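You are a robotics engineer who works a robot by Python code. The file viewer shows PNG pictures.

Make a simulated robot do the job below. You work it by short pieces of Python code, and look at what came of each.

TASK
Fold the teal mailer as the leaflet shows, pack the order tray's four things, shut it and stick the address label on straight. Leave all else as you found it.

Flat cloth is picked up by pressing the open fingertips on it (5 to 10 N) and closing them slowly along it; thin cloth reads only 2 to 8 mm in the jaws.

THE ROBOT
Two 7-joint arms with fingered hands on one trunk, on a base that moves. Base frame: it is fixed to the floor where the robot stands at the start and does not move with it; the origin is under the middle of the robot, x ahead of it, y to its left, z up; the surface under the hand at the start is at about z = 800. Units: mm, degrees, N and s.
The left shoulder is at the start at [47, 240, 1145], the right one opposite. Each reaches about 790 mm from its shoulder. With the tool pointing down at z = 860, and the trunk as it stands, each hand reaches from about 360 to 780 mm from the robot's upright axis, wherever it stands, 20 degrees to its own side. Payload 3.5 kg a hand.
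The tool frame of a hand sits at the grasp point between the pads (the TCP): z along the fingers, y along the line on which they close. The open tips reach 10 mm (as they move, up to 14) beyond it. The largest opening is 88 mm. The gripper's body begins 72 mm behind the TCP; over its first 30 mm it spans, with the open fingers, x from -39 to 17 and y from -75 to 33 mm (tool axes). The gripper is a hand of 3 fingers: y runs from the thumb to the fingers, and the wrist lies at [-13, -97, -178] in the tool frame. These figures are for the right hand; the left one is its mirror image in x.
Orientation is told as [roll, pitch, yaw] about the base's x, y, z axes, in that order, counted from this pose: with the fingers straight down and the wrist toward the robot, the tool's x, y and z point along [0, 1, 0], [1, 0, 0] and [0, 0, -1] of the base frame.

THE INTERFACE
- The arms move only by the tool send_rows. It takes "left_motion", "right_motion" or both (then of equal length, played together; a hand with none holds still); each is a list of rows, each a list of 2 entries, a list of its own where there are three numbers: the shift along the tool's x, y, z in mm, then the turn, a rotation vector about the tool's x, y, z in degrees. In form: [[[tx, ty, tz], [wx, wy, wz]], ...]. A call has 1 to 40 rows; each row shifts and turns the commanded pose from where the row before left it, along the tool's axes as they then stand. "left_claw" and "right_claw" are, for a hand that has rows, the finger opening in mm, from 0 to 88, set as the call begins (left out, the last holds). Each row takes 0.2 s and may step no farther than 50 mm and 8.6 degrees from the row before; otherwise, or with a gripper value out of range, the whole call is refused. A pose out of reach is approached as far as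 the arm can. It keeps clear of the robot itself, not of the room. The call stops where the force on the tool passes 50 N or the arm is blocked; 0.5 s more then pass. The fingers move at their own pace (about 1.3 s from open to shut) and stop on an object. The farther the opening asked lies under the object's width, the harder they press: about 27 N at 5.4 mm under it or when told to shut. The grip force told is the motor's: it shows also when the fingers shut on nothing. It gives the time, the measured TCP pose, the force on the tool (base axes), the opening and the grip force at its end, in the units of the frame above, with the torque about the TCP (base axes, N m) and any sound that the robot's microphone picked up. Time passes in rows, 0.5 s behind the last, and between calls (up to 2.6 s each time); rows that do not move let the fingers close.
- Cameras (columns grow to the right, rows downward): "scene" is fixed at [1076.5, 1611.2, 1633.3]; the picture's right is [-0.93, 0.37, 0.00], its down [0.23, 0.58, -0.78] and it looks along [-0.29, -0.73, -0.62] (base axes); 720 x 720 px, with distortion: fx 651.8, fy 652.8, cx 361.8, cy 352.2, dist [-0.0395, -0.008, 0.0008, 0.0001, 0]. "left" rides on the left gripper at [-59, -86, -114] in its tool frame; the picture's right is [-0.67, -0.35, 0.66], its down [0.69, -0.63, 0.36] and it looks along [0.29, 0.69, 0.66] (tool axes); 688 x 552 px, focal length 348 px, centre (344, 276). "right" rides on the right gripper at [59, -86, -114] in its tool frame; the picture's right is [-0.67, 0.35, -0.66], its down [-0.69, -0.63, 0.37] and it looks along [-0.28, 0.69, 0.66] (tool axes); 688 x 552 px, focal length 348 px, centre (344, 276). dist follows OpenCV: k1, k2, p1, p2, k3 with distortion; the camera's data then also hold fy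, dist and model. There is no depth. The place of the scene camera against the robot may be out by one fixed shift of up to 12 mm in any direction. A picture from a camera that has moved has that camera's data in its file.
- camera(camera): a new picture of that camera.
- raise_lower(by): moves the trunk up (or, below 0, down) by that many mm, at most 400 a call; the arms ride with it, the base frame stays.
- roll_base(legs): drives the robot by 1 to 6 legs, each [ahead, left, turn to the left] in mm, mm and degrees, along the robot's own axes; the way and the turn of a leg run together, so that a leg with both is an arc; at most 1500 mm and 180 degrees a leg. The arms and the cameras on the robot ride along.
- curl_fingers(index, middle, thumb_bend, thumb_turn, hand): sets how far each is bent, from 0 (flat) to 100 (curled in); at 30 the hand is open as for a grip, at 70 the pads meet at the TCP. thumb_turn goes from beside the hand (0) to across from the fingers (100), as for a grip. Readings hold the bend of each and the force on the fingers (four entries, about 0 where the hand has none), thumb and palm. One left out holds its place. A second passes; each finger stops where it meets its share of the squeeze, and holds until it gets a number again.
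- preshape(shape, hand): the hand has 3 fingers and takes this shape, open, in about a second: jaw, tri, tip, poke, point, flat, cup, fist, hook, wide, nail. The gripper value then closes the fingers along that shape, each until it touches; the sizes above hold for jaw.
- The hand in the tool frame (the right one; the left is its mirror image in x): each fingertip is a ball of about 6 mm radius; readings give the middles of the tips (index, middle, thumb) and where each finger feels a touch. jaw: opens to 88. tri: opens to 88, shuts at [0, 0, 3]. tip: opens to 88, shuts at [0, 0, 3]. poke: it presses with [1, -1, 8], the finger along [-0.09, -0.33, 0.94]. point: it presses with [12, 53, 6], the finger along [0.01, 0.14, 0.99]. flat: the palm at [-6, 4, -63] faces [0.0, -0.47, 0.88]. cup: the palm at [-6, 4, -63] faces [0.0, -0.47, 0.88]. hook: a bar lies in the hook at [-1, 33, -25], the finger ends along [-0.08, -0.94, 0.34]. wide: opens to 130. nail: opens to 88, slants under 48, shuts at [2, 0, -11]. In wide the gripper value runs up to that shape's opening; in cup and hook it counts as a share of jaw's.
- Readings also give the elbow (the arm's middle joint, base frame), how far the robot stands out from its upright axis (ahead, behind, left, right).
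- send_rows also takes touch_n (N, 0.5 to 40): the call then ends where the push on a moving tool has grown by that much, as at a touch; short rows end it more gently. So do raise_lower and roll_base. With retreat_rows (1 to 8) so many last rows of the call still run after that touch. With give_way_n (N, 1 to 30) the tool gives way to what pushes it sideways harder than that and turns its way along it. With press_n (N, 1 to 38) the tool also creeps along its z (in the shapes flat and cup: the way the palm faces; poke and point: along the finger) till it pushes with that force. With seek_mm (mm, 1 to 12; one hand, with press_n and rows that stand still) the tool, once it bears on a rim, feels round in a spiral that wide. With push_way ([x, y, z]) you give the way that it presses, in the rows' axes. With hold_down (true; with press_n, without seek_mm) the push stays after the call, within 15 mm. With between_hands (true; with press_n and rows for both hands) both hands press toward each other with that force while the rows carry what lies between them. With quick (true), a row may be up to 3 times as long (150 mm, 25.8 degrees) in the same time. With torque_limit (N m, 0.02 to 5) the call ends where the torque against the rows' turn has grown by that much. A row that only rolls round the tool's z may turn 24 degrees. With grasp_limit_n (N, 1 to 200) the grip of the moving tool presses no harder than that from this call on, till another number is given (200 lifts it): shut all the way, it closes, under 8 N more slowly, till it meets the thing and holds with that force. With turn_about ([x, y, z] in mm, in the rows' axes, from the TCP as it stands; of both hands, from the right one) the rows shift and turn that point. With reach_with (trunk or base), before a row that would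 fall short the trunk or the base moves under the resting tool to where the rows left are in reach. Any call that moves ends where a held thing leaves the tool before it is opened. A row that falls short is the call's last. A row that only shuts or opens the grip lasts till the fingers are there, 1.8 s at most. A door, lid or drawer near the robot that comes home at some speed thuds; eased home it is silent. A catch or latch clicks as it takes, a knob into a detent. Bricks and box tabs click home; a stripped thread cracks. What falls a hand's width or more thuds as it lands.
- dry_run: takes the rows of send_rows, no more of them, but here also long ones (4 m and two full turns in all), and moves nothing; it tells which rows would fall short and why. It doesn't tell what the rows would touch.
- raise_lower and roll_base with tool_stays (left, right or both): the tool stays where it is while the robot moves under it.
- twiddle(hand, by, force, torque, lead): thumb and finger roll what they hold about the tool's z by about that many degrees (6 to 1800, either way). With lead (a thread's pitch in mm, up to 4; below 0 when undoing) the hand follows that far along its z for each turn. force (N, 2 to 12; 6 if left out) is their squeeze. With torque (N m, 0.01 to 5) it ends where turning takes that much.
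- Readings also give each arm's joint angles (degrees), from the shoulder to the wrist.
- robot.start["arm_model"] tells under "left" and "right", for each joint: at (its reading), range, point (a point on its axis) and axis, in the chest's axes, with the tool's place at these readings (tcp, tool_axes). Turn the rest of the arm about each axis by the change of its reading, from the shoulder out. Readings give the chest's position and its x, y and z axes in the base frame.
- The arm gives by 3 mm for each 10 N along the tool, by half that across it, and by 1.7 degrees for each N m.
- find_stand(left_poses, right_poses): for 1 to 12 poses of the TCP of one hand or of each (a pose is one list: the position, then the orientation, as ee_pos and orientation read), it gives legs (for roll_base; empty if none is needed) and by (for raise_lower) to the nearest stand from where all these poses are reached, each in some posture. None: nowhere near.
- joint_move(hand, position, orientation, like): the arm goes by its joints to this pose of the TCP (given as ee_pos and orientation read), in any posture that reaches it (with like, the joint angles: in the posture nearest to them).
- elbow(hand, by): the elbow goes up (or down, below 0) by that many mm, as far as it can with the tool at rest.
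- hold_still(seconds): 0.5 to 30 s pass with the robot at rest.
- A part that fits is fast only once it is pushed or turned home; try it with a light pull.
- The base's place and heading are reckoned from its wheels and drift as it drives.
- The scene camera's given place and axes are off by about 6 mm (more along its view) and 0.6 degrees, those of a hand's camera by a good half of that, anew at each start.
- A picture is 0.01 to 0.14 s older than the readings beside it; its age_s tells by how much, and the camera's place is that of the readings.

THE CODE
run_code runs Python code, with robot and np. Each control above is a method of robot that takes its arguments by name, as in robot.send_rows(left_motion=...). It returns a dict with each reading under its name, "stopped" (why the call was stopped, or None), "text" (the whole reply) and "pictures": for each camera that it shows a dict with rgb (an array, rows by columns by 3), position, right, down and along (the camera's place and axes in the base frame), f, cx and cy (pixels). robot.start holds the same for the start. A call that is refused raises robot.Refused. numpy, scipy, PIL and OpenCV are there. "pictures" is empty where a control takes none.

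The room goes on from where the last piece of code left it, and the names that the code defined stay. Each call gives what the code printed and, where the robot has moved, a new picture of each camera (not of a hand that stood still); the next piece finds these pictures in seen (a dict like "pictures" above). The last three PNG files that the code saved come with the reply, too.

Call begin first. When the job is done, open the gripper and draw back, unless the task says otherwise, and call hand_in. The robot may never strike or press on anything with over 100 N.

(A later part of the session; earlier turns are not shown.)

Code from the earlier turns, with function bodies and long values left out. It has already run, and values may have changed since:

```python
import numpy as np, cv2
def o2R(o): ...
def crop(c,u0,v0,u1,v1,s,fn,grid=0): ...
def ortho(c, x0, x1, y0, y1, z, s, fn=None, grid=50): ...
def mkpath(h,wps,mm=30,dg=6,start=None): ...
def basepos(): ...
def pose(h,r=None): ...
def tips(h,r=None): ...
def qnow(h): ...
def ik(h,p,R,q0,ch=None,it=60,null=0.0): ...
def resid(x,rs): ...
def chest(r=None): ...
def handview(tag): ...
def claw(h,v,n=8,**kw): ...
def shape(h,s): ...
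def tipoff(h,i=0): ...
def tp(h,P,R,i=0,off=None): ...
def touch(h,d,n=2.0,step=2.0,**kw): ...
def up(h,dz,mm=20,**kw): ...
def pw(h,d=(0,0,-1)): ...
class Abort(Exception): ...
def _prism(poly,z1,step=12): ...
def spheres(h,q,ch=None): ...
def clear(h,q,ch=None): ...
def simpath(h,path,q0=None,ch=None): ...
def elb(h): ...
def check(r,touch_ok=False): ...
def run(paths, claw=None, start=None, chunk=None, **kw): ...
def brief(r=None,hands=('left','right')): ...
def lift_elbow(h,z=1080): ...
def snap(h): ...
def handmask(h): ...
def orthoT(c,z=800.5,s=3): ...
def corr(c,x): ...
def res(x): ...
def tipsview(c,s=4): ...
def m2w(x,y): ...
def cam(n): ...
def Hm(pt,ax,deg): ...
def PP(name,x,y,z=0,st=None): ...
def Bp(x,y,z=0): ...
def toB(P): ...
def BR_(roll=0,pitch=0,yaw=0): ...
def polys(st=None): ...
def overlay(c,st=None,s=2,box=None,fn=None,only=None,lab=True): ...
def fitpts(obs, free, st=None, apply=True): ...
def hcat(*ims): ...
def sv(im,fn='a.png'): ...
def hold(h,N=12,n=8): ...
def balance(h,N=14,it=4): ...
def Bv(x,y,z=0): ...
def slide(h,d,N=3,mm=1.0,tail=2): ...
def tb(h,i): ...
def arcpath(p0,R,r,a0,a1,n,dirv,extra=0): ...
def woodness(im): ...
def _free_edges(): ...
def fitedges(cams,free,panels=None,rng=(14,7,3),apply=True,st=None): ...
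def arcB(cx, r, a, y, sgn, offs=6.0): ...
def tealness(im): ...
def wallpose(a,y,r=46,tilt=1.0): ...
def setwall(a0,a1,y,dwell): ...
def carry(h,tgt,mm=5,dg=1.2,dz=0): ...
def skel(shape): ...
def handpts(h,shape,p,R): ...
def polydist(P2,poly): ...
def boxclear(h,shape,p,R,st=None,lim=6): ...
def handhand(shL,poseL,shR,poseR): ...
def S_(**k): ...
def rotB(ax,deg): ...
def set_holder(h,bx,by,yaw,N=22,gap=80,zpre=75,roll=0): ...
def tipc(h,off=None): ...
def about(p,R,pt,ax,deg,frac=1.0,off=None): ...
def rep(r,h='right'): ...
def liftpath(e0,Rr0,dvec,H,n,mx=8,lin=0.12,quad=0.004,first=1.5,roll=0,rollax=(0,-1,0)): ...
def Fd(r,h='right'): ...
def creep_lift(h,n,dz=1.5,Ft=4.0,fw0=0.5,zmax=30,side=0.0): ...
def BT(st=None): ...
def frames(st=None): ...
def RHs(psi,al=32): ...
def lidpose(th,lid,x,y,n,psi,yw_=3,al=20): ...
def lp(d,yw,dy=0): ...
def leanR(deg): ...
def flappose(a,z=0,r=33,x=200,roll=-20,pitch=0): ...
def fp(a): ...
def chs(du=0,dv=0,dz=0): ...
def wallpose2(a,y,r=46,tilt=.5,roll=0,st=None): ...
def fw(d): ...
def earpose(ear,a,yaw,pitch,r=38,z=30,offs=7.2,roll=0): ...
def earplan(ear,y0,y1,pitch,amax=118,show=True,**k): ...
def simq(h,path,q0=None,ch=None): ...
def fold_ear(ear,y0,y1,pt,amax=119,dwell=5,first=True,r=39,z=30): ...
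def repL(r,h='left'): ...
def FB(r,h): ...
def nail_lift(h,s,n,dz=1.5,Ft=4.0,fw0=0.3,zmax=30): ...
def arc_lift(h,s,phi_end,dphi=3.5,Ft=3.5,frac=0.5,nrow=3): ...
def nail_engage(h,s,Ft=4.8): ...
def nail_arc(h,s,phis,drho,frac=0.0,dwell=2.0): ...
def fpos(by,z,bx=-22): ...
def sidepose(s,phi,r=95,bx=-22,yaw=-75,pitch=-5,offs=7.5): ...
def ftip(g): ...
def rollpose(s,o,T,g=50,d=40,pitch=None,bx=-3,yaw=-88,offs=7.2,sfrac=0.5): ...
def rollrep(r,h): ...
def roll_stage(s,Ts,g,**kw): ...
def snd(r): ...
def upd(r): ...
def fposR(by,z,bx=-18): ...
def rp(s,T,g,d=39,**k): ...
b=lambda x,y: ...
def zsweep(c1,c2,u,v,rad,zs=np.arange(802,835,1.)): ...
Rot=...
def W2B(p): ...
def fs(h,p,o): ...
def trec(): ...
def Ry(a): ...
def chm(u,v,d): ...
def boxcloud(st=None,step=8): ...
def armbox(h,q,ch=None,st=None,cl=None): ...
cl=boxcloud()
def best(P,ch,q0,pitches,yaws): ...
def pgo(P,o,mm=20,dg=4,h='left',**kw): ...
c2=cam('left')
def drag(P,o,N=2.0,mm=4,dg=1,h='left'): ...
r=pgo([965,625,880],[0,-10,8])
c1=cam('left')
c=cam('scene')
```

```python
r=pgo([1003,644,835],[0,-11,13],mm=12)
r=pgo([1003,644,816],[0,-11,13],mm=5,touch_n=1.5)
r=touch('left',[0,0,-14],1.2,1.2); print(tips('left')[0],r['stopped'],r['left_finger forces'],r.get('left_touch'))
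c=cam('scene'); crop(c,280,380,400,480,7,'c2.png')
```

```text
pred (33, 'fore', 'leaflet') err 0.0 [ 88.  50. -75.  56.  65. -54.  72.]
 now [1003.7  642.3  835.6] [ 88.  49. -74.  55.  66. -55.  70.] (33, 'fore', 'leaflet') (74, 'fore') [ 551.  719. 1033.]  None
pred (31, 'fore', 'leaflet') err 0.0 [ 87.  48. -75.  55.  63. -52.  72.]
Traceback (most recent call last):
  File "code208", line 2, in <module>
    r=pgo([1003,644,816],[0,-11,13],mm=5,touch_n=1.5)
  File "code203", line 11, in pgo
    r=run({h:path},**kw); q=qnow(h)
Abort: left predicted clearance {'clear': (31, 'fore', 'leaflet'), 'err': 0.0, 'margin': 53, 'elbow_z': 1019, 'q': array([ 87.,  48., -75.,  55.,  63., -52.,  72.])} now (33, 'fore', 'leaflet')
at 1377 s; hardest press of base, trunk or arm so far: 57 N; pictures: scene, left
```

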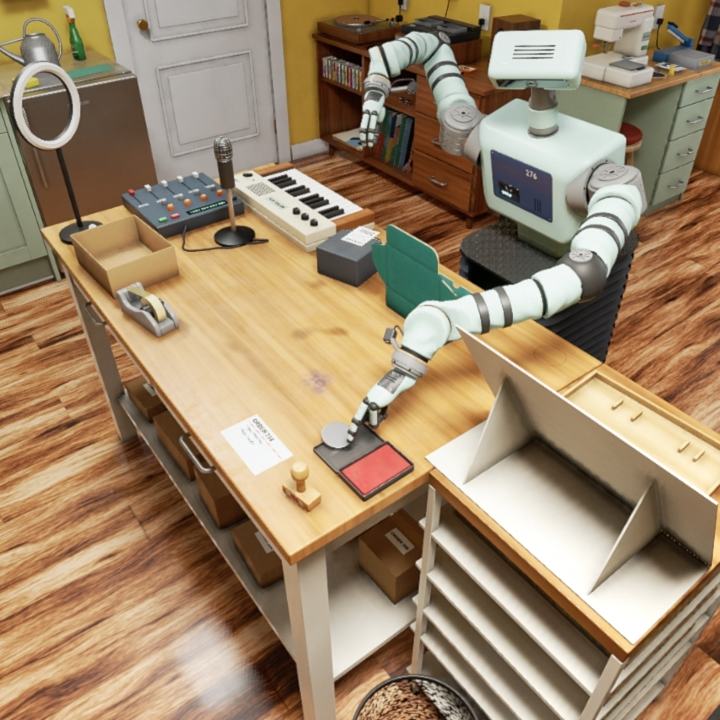

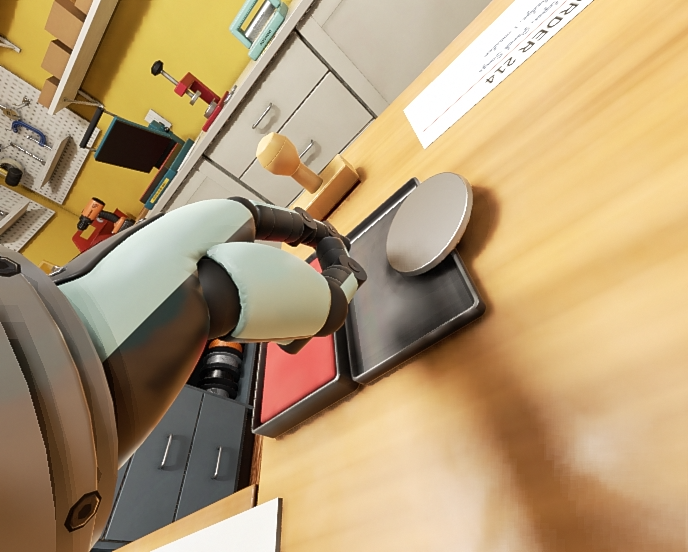

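```python
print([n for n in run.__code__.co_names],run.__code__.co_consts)
r=pgo([1003,644,830],[0,-10,19],mm=5)
r=pgo([1003,644,816],[0,-10,19],mm=5,touch_n=1.5)
r=touch('left',[0,0,-14],1.2,1.2); print(tips('left')[0],r['stopped'],r['left_finger forces'],r.get('left_touch'))
c=cam('scene'); crop(c,280,380,400,480,7,'c2.png')
```

```text
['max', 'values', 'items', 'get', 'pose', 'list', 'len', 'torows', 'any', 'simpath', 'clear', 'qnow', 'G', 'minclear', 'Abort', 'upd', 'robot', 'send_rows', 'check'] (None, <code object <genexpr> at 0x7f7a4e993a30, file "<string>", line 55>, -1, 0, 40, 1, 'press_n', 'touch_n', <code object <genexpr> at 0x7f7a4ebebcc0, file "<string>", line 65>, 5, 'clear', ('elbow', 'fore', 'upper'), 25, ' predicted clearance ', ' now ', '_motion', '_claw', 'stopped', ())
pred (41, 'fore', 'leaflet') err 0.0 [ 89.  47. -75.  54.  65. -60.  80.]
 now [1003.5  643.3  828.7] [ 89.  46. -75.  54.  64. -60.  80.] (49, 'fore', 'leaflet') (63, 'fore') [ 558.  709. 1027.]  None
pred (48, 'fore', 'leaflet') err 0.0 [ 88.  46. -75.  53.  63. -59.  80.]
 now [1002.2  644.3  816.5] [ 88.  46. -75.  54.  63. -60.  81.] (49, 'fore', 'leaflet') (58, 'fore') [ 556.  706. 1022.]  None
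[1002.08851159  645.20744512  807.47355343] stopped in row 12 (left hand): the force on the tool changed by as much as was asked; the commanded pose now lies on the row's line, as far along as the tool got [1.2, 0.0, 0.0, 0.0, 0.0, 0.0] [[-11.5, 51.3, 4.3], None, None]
at 1381 s; hardest press of base, trunk or arm so far: 57 N; pictures: scene, left, c2.png
```

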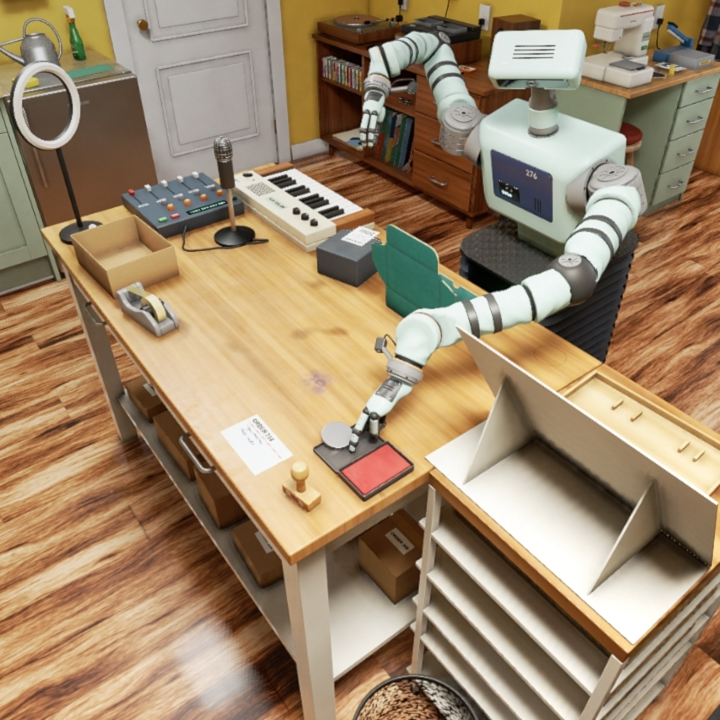

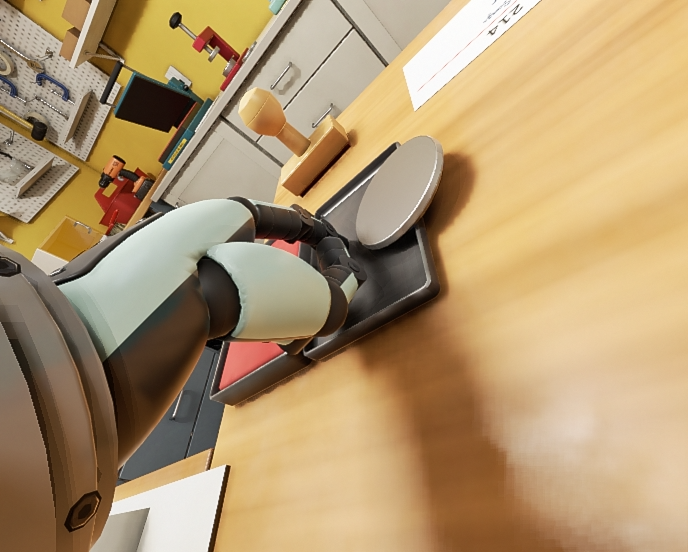

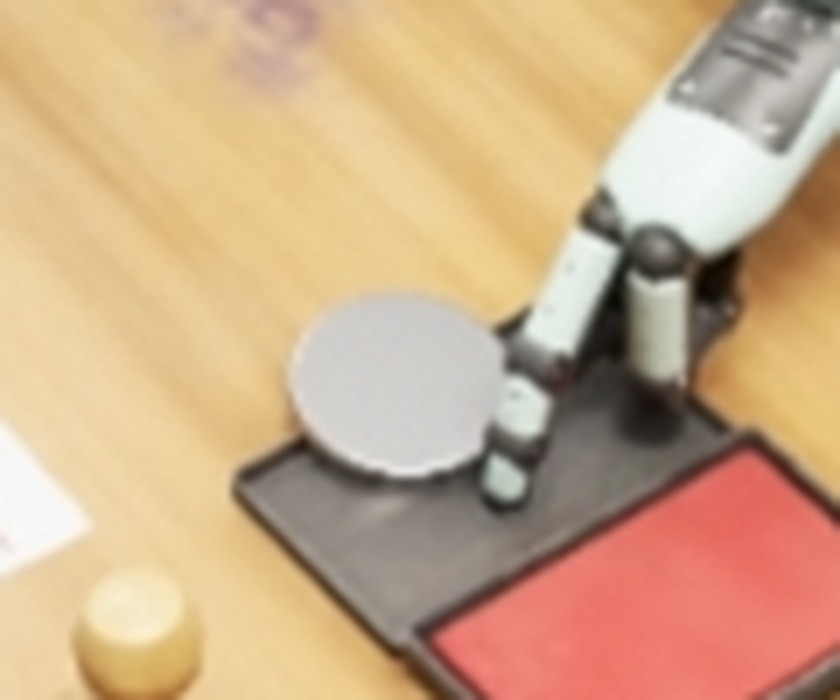

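```python
r=touch('left',[0.5,0,1.2],5,2)
r=touch('left',[0,-22,0.5],2.0,2); print(tips('left')[0],r['stopped'],r['left_finger forces'],r.get('left_touch'))
c=cam('scene'); crop(c,280,380,400,480,7,'c2.png')
```

```text
[1002.34114163  624.66773795  808.38885232] None [0.6, 0.0, 0.0, 0.0, 0.0, 0.1] [[-11.2, 52.1, 5.5], None, None]
at 1385 s; hardest press of base, trunk or arm so far: 57 N; pictures: scene, left, c2.png
```

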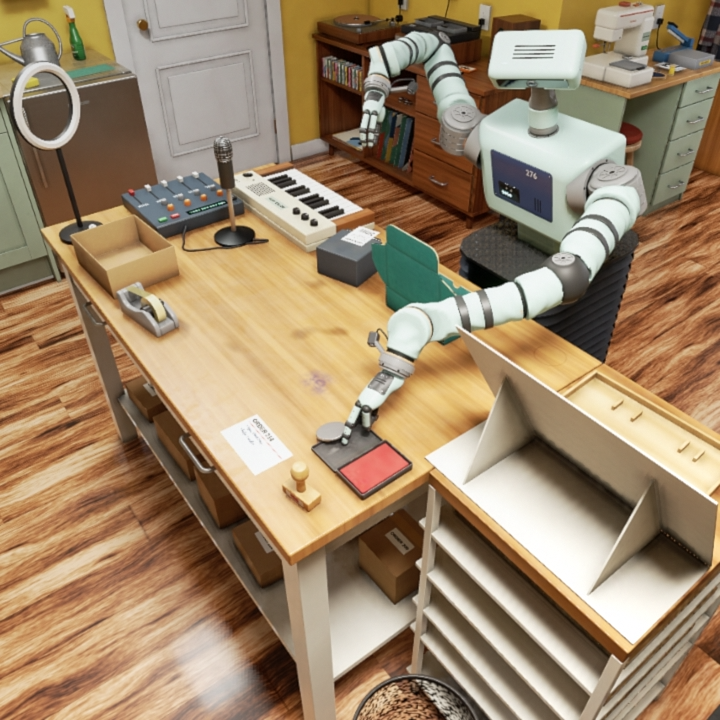

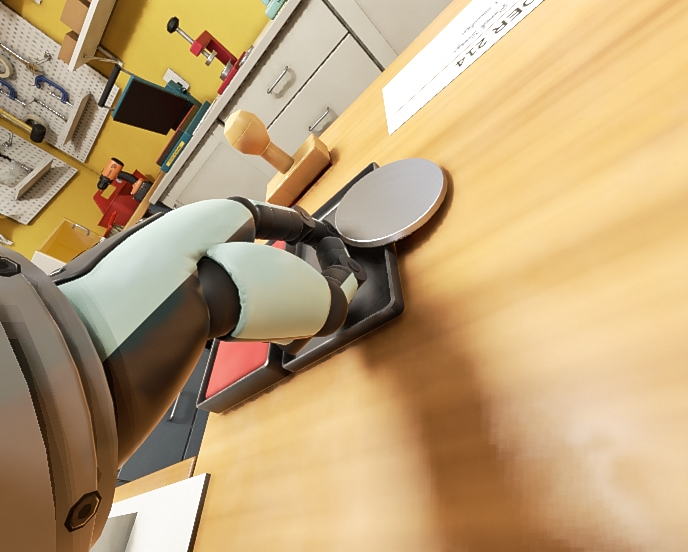

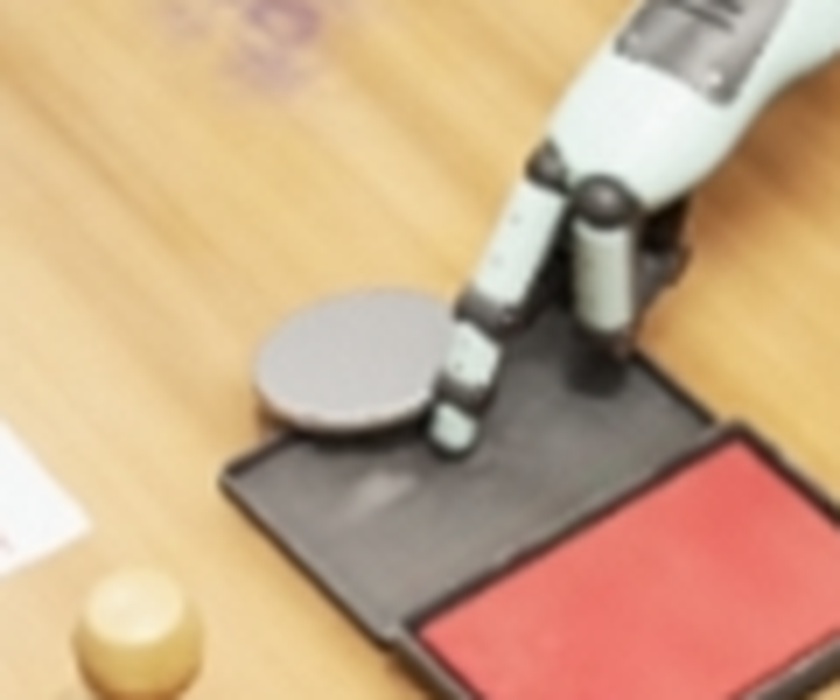

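```python
r=touch('left',[0,3,7],5,2); print(tips('left')[0],r['left_finger forces'])
c1=cam('left'); ortho(c1,940,1060,540,670,812,6,'o1.png',grid=10)
c=cam('scene'); ortho(c,940,1060,540,670,812,6,'o2.png',grid=10)
```

```text
[1002.59803403  625.53301862  818.54103461] [0.0, 0.1, 0.1, 0.0, 0.1, 0.0]
at 1386 s; hardest press of base, trunk or arm so far: 57 N; pictures: scene, left, o1.png, o2.png
```

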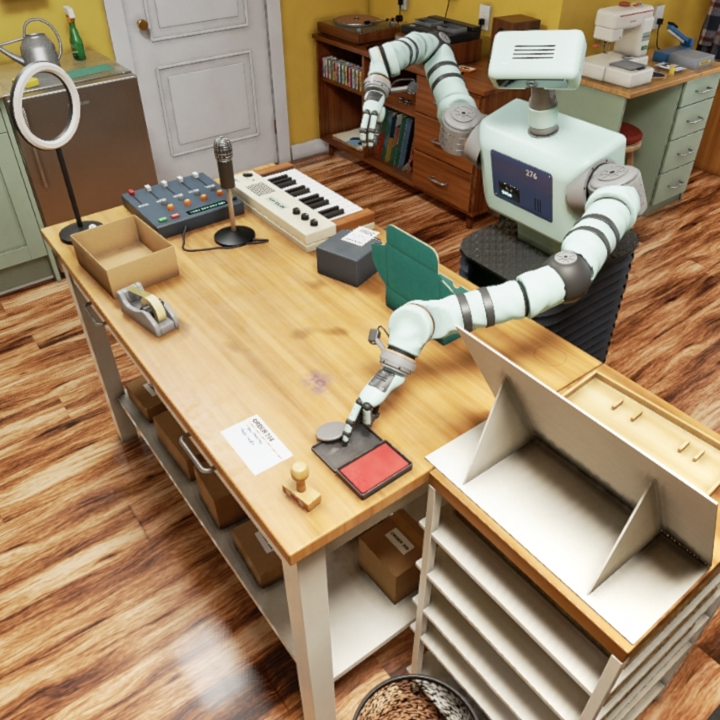

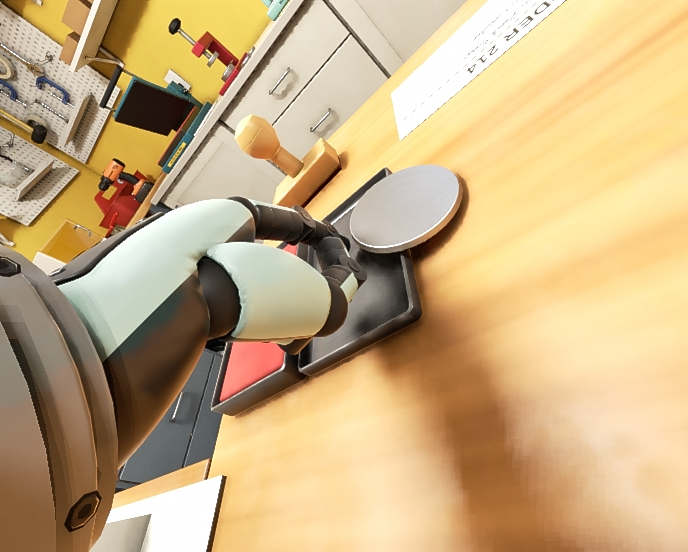

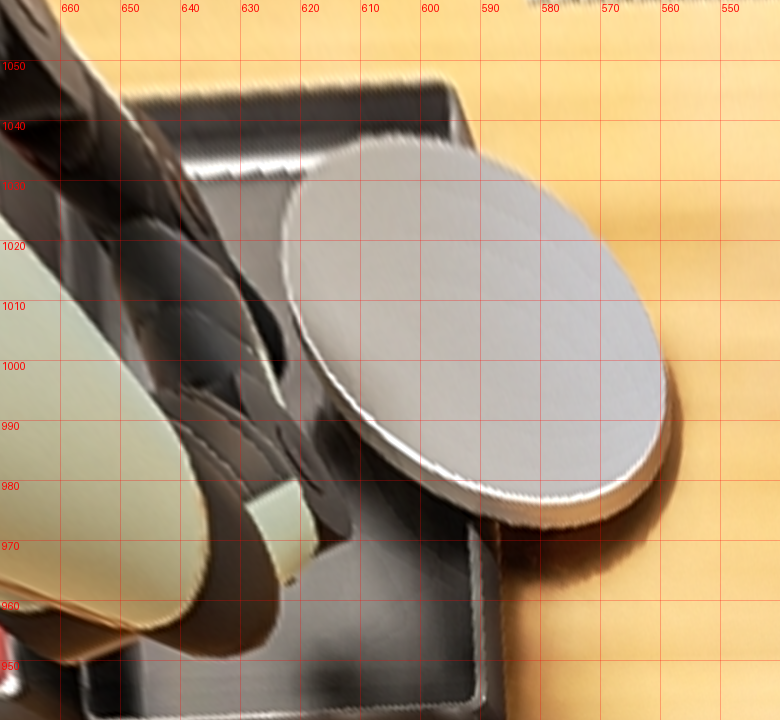

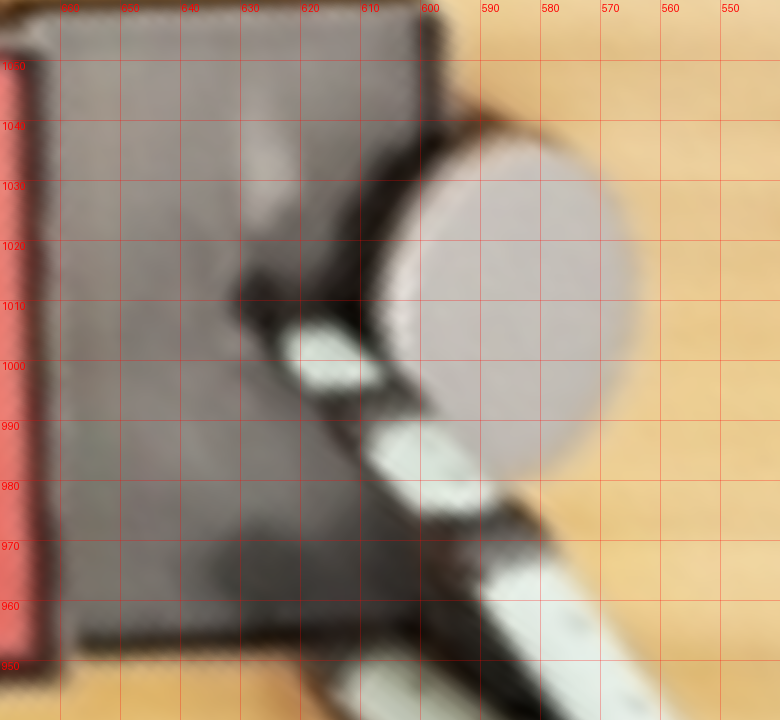

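```python
r=pgo([1004.5,626,817],[0,-10,19],mm=2,touch_n=2)
r=pgo([1004.5,594,816],[0,-10,9],mm=2.5,dg=0.8,touch_n=2)
r=up('left',30,mm=10)
c1=cam('left'); ortho(c1,940,1060,520,650,807,6,'o1.png',grid=10)
c=cam('scene'); ortho(c,940,1060,520,650,807,6,'o2.png',grid=10)
```

```text
pred (45, 'fore', 'box') err 0.0 [ 88.  43. -74.  52.  62. -61.  81.]
 now [1004.3  624.7  816. ] [ 88.  43. -74.  51.  63. -61.  80.] (49, 'palm', 'pad') (44, 'fore') [ 562.  691. 1020.]  None
pred (44, 'fore', 'box') err 0.0 [ 88.  44. -74.  54.  64. -54.  70.]
 now [1003.1  591.8  816. ] [ 87.  44. -73.  54.  63. -54.  71.] (49, 'palm', 'pad') (44, 'fore') [ 561.  698. 1018.]  None
at 1391 s; hardest press of base, trunk or arm so far: 57 N; pictures: scene, left, o1.png, o2.png
```

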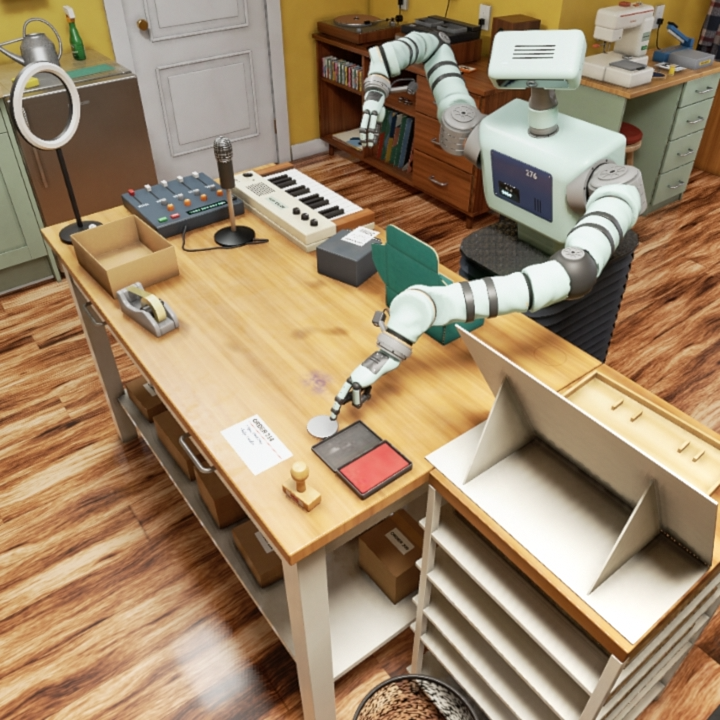

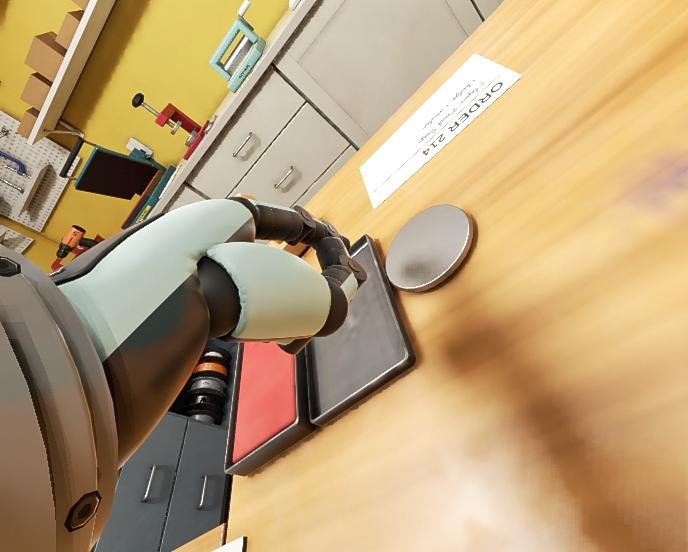

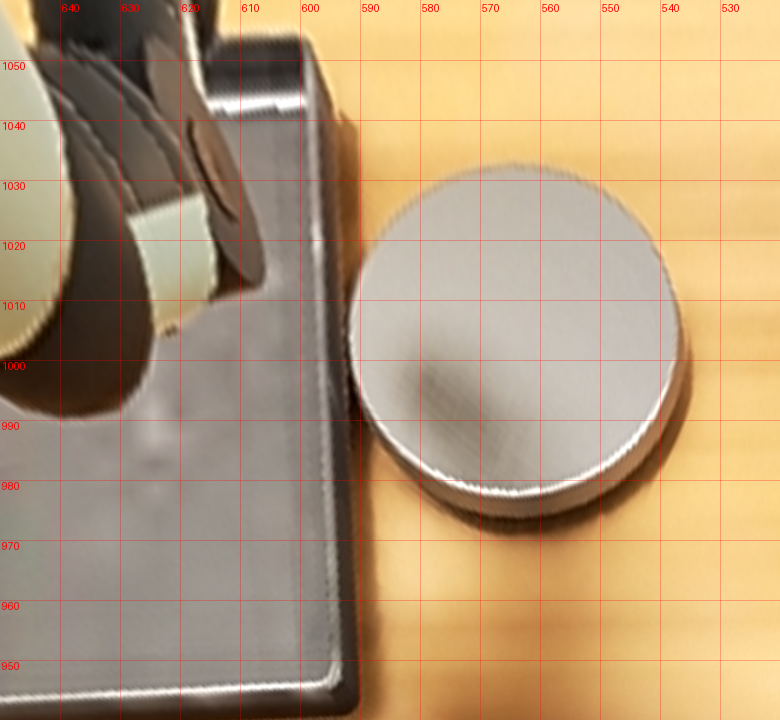

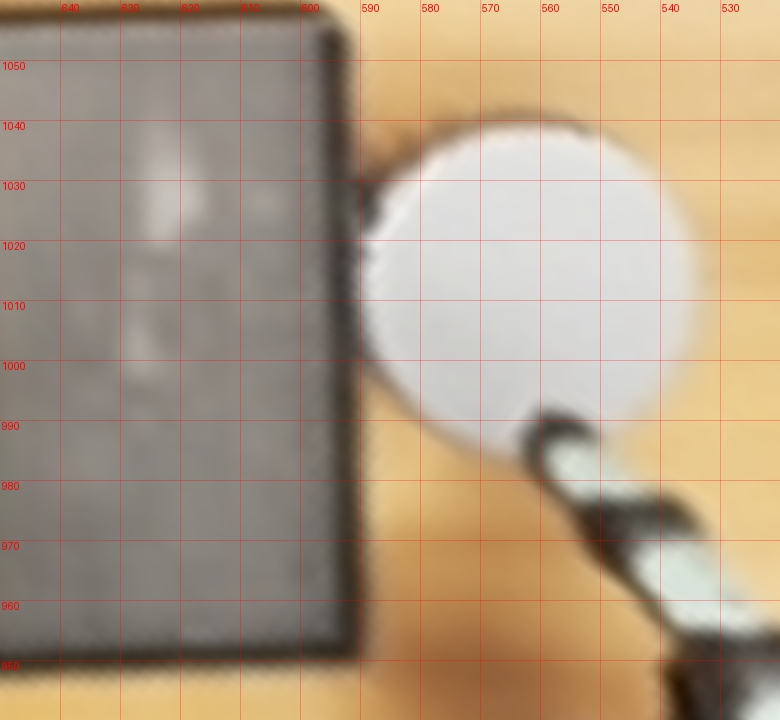

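```python
r=pgo([990,585,900],[0,-12,0])
r=upd(robot.curl_fingers(index=22,middle=22,thumb_bend=10,thumb_turn=10,hand='left'))
print(r['left_fingertips'],r['left_bend'],r['left_shape'])
c=cam('scene'); crop(c,290,320,430,460,6,'c2.png')
```

```text
pred (65, 'fore', 'leaflet') err 0.0 [ 91.  54. -69.  66.  72. -57.  60.]
 now [987.4 582.9 901.6] [ 92.  54. -71.  67.  72. -56.  61.] (66, 'flange', 'leaflet') (89, 'fore') [ 545.  737. 1058.]  None
[[-6.2, 56.7, -0.8], [7.7, -4.9, -39.0], [-22.0, 3.5, -4.4]] [23.0, 92.0, 78.0, 82.0] fingers
at 1393 s; hardest press of base, trunk or arm so far: 57 N; pictures: scene, left, c2.png
```

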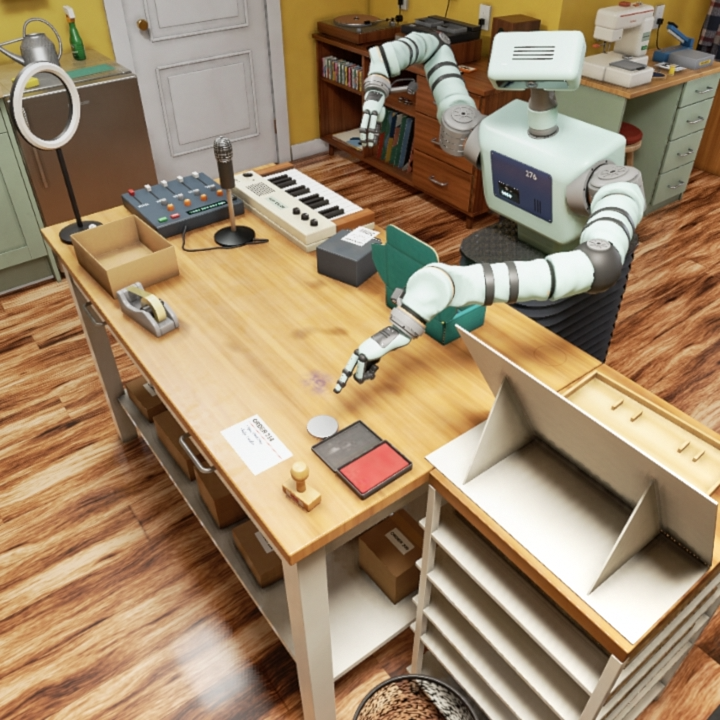

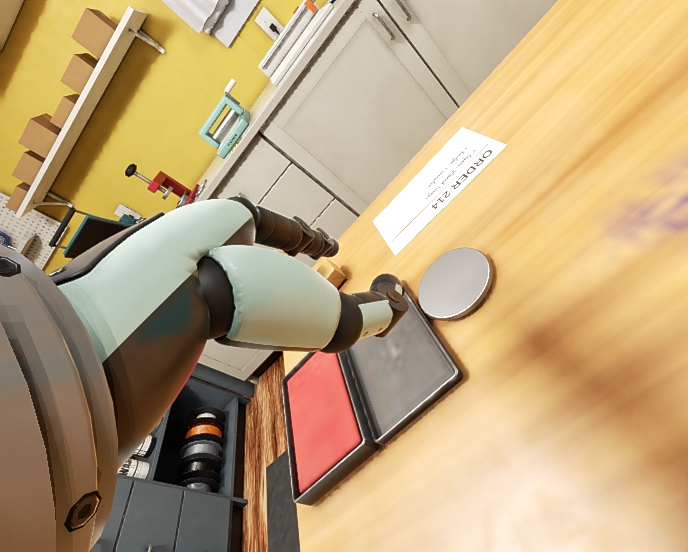

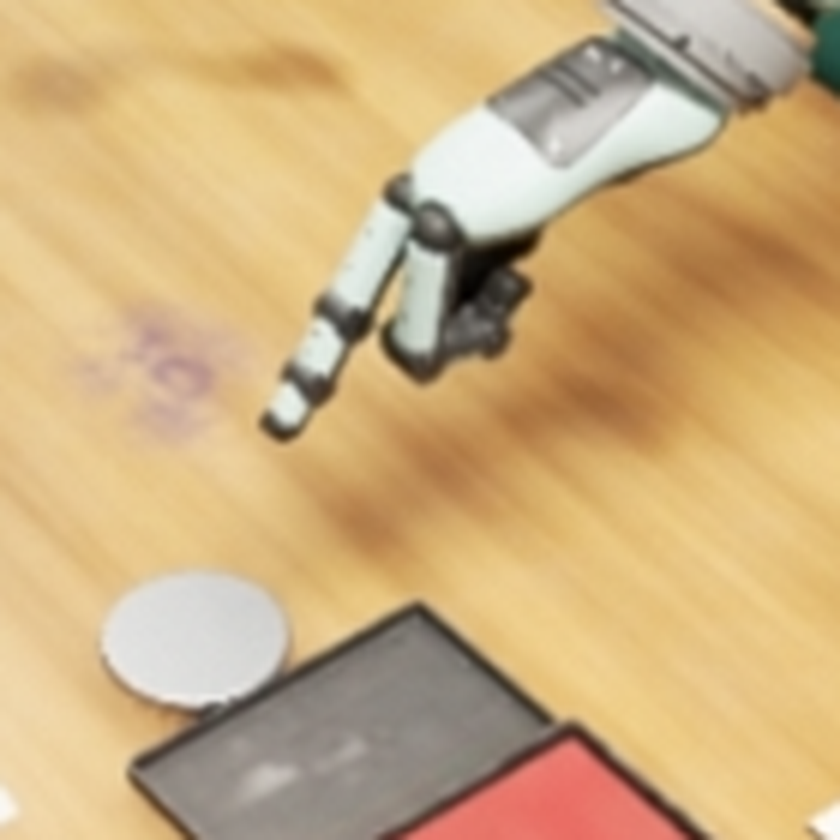

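```python
r=upd(robot.hold_still(seconds=2)); print(r['left_fingertips'],r['left_bend'])
r=upd(robot.curl_fingers(index=30,middle=30,thumb_bend=10,thumb_turn=10,hand='left'))
r=upd(robot.hold_still(seconds=2)); print(r['left_fingertips'],r['left_bend'])
c=cam('scene'); crop(c,290,320,430,460,6,'c2.png')
```

```text
[[-6.7, 58.1, -2.0], [8.4, 6.5, -18.6], [-31.2, -58.7, -5.7]] [22.0, 78.0, 21.0, 77.0]
[[-5.2, 50.3, 2.6], [9.3, 35.1, -1.8], [-51.7, -61.1, -18.5]] [30.0, 44.0, 9.0, 57.0]
at 1398 s; hardest press of base, trunk or arm so far: 57 N; pictures: scene, left, c2.png
```

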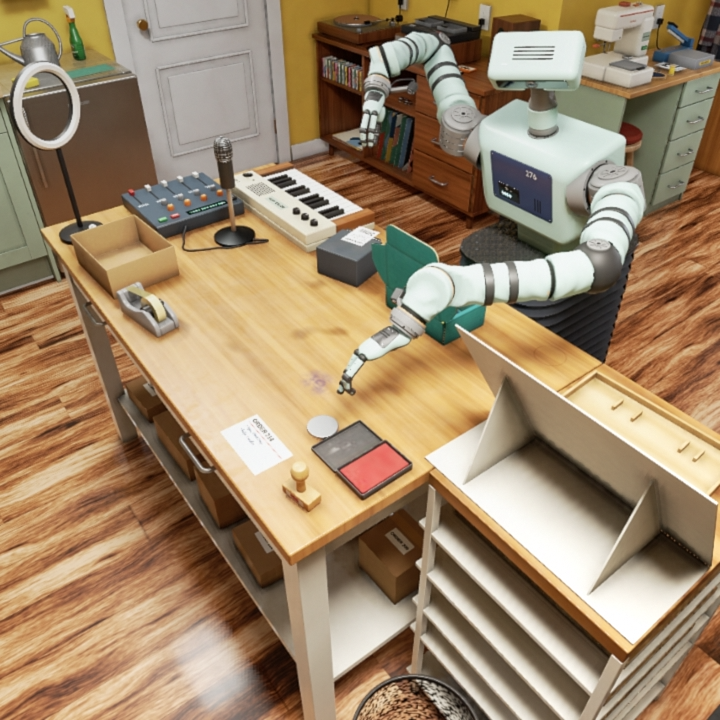

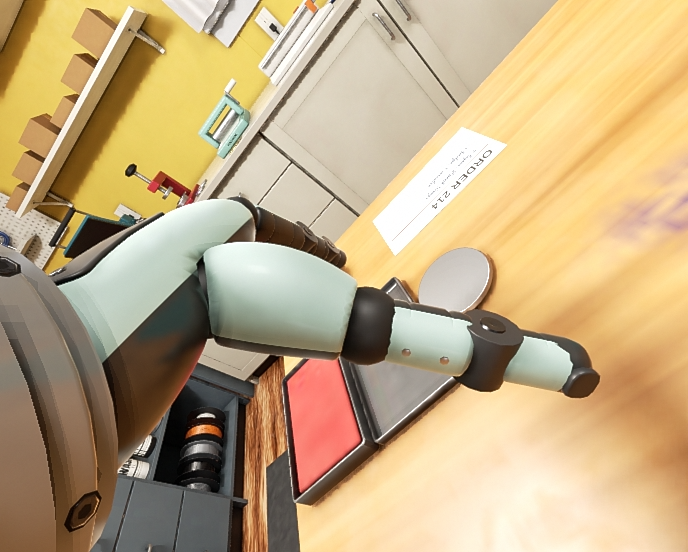

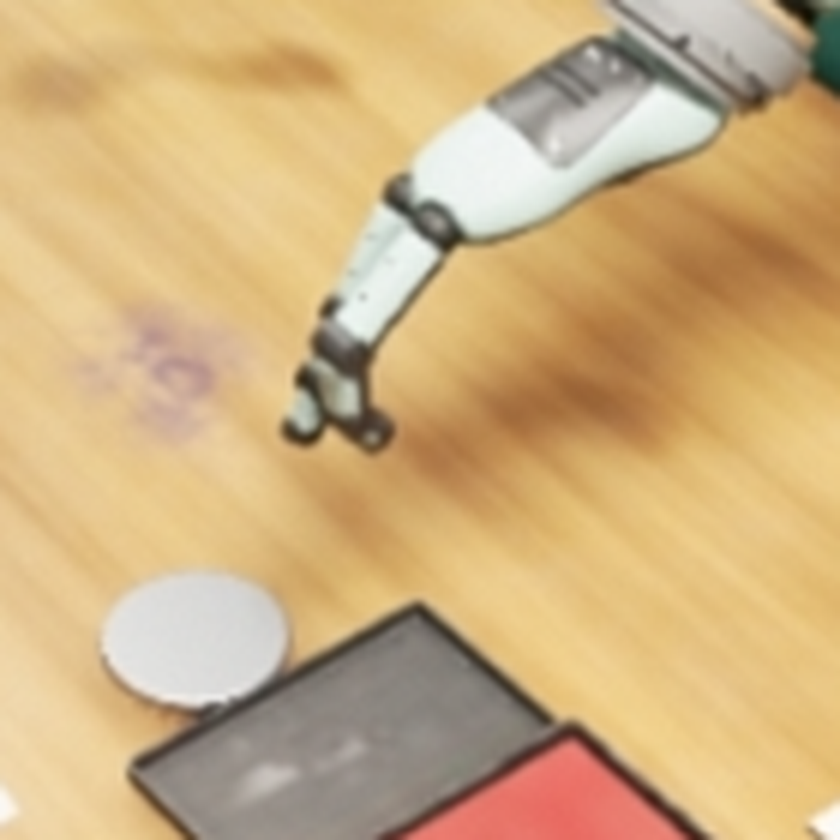

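```python
r=upd(robot.hold_still(seconds=4)); print(r['left_fingertips'],r['left_bend'])
r=upd(robot.hold_still(seconds=3)); print(r['left_fingertips'],r['left_bend'])
c=cam('scene'); crop(c,290,320,430,460,6,'c2.png')
```

```text
[[-5.2, 50.3, 2.6], [9.6, 50.2, 3.2], [-74.7, -50.2, -37.4]] [30.0, 30.0, 10.0, 32.0]
[[-5.2, 50.3, 2.6], [9.6, 50.2, 3.2], [-88.4, -40.9, -62.4]] [30.0, 30.0, 6.0, 13.0]
at 1405 s; hardest press of base, trunk or arm so far: 57 N; pictures: scene, left, c2.png
```

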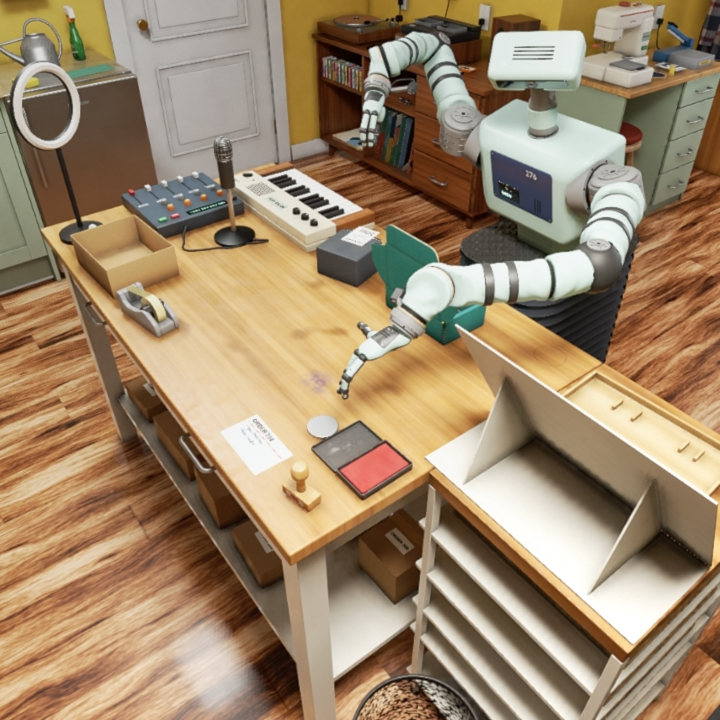

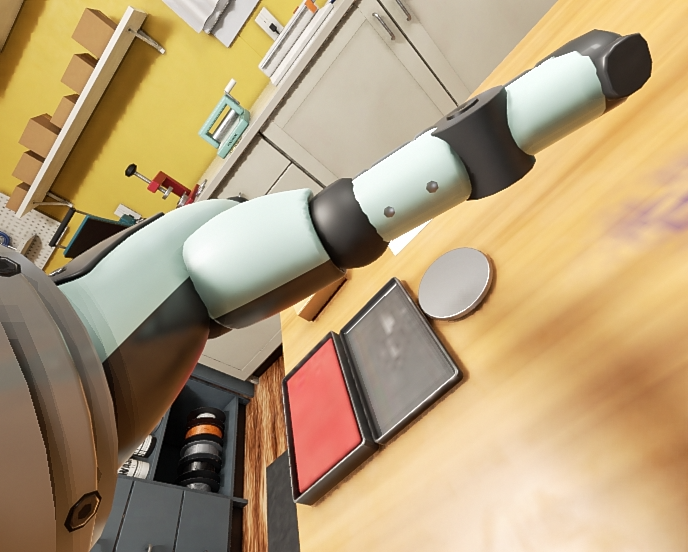

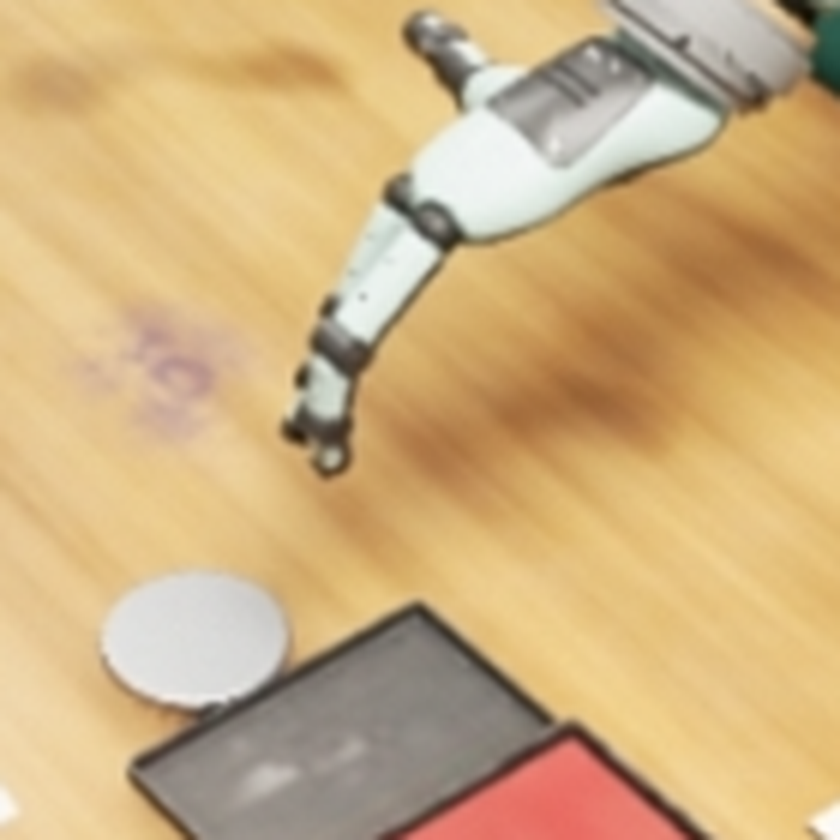

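```python
FO=np.array([2.2,50.2,2.9])
def simF(wps,ch,q0):
    q=q0
    for P,o in wps:
        R=o2R(o); p=np.array(P,float)-R@FO
        q,e1,e2=ik('left',p,R,q,ch,it=150)
        th=p+R@np.array([-89,-40,-65])
        print(P,o,round(e1,1),q.round(),clear('left',q,ch),armbox('left',q,ch,cl=cl),'thumb',th.round(),round(np.linalg.norm(cl-th,axis=1).min()))
b_=basepos(); ch=chm(b_[0],b_[1],135)
simF([([1045,562,840],[0,-18,-10]),([1045,562,805],[0,-18,-10]),([1000,560,805],[0,-14,-10]),([957,558,805],[0,-8,-14]),([925,572,805],[0,-4,-18]),([895,586,805],[0,0,-20])],ch,qnow('left'))
```

```text
[1045, 562, 840] [0, -18, -10] 0.0 [ 94.  48. -67.  51.  78. -40.  33.] (41, 'fore', 'leaflet') (48, 'fore') thumb [924. 491. 877.] 244
[1045, 562, 805] [0, -18, -10] 0.0 [ 92.  46. -68.  48.  76. -36.  32.] (29, 'palm', 'pad') (43, 'fore') thumb [924. 491. 842.] 248
[1000, 560, 805] [0, -14, -10] 0.0 [ 91.  55. -70.  67.  72. -44.  48.] (38, 'palm', 'pad') (51, 'fore') thumb [882. 488. 849.] 205
[957, 558, 805] [0, -8, -14] 0.1 [ 91.  61. -70.  77.  81. -50.  46.] (51, 'fore', 'leaflet') (51, 'fore') thumb [839. 493. 860.] 162
[925, 572, 805] [0, -4, -18] 0.0 [ 90.  67. -70.  82.  89. -53.  39.] (41, 'fore', 'leaflet') (57, 'cam') thumb [807. 515. 866.] 130
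[895, 586, 805] [0, 0, -20] 0.0 [ 90.  72. -70.  87.  95. -57.  36.] (41, 'flange', 'leaflet') (37, 'cam') thumb [779. 531. 873.] 102
at 1405 s; hardest press of base, trunk or arm so far: 57 N; pictures: none, as the robot has not moved
```

```python
r=upd(robot.raise_lower(by=-45,tool_stays='both')); trec()
def fgo(P,o,mm=20,dg=4,h='left',off=None,**kw):
    off=FO if off is None else off
    R=o2R(o); p=np.array(P,float)-R@off
    path=mkpath(h,[(p,R)],mm,dg)
    q=qnow(h); ch=chest(); worst=(999,)
    for (pp,RR) in path:
        q,e1,e2=ik(h,pp,RR,q,ch)
        worst=min(worst,clear(h,q,ch),armbox(h,q,ch,cl=cl)+('box',))
    print('pred',worst,'err',round(e1,1),q.round())
    if worst[0]<12 or e1>2: raise Exception('not clear')
    r=run({h:path},**kw); q=qnow(h)
    print(' now',tips(h)[:2].round(1).tolist(),clear(h,q,chest()),armbox(h,q,chest(),cl=cl),elb(h),r[h+'_finger forces'],r['stopped'])
    return r
r=fgo([1047,563,850],[0,-18,-10])
r=fgo([1047,563,818],[0,-18,-10],mm=8)
r=fgo([1047,563,800],[0,-18,-10],mm=1.5,touch_n=1.2)
c=cam('scene'); crop(c,280,360,400,480,7,'c2.png')
```

```text
([-96.0, 358.0], array([  73.2,   -1.7, 1005.6]), np.float64(19.4)) [828.0, 244.0, 465.0, 552.0] [ 558.  755. 1031.] [ 164. -116. 1132.] [939. 597. 890.] [ 530.   80. 1072.]
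pred (37, 'fore', 'leaflet') err 0.0 [ 95.  48. -67.  54.  75. -43.  39.]
 now [[1044.5, 555.2, 848.0], [1047.1, 569.8, 847.4]] (36, 'fore', 'leaflet') (60, 'fore') [582. 708. 984.] [0.0, 0.0, 0.0, 0.0, 0.1, 0.1] None
pred (33, 'fore', 'leaflet') err 0.1 [ 92.  47. -67.  53.  72. -39.  39.]
 now [[1044.7, 556.4, 818.4], [1047.4, 571.0, 817.8]] (33, 'fore', 'leaflet') (54, 'fore') [583. 705. 969.] [0.0, 0.1, 0.1, 0.1, 0.1, 0.0] None
pred (24, 'palm', 'pad') err 0.0 [ 91.  46. -67.  51.  70. -37.  38.]
 now [[1047.7, 554.0, 806.3], [1050.0, 568.7, 804.5]] (30, 'palm', 'pad') (51, 'fore') [582. 699. 960.] [0.1, 1.9, 0.0, 0.0, 0.0, 0.0] stopped in row 12 (left hand): the force on the tool changed by as much as was asked; the commanded pose now lies on the row's line, as far along as the tool got
at 1412 s; hardest press of base, trunk or arm so far: 57 N; pictures: scene, left, c2.png
```

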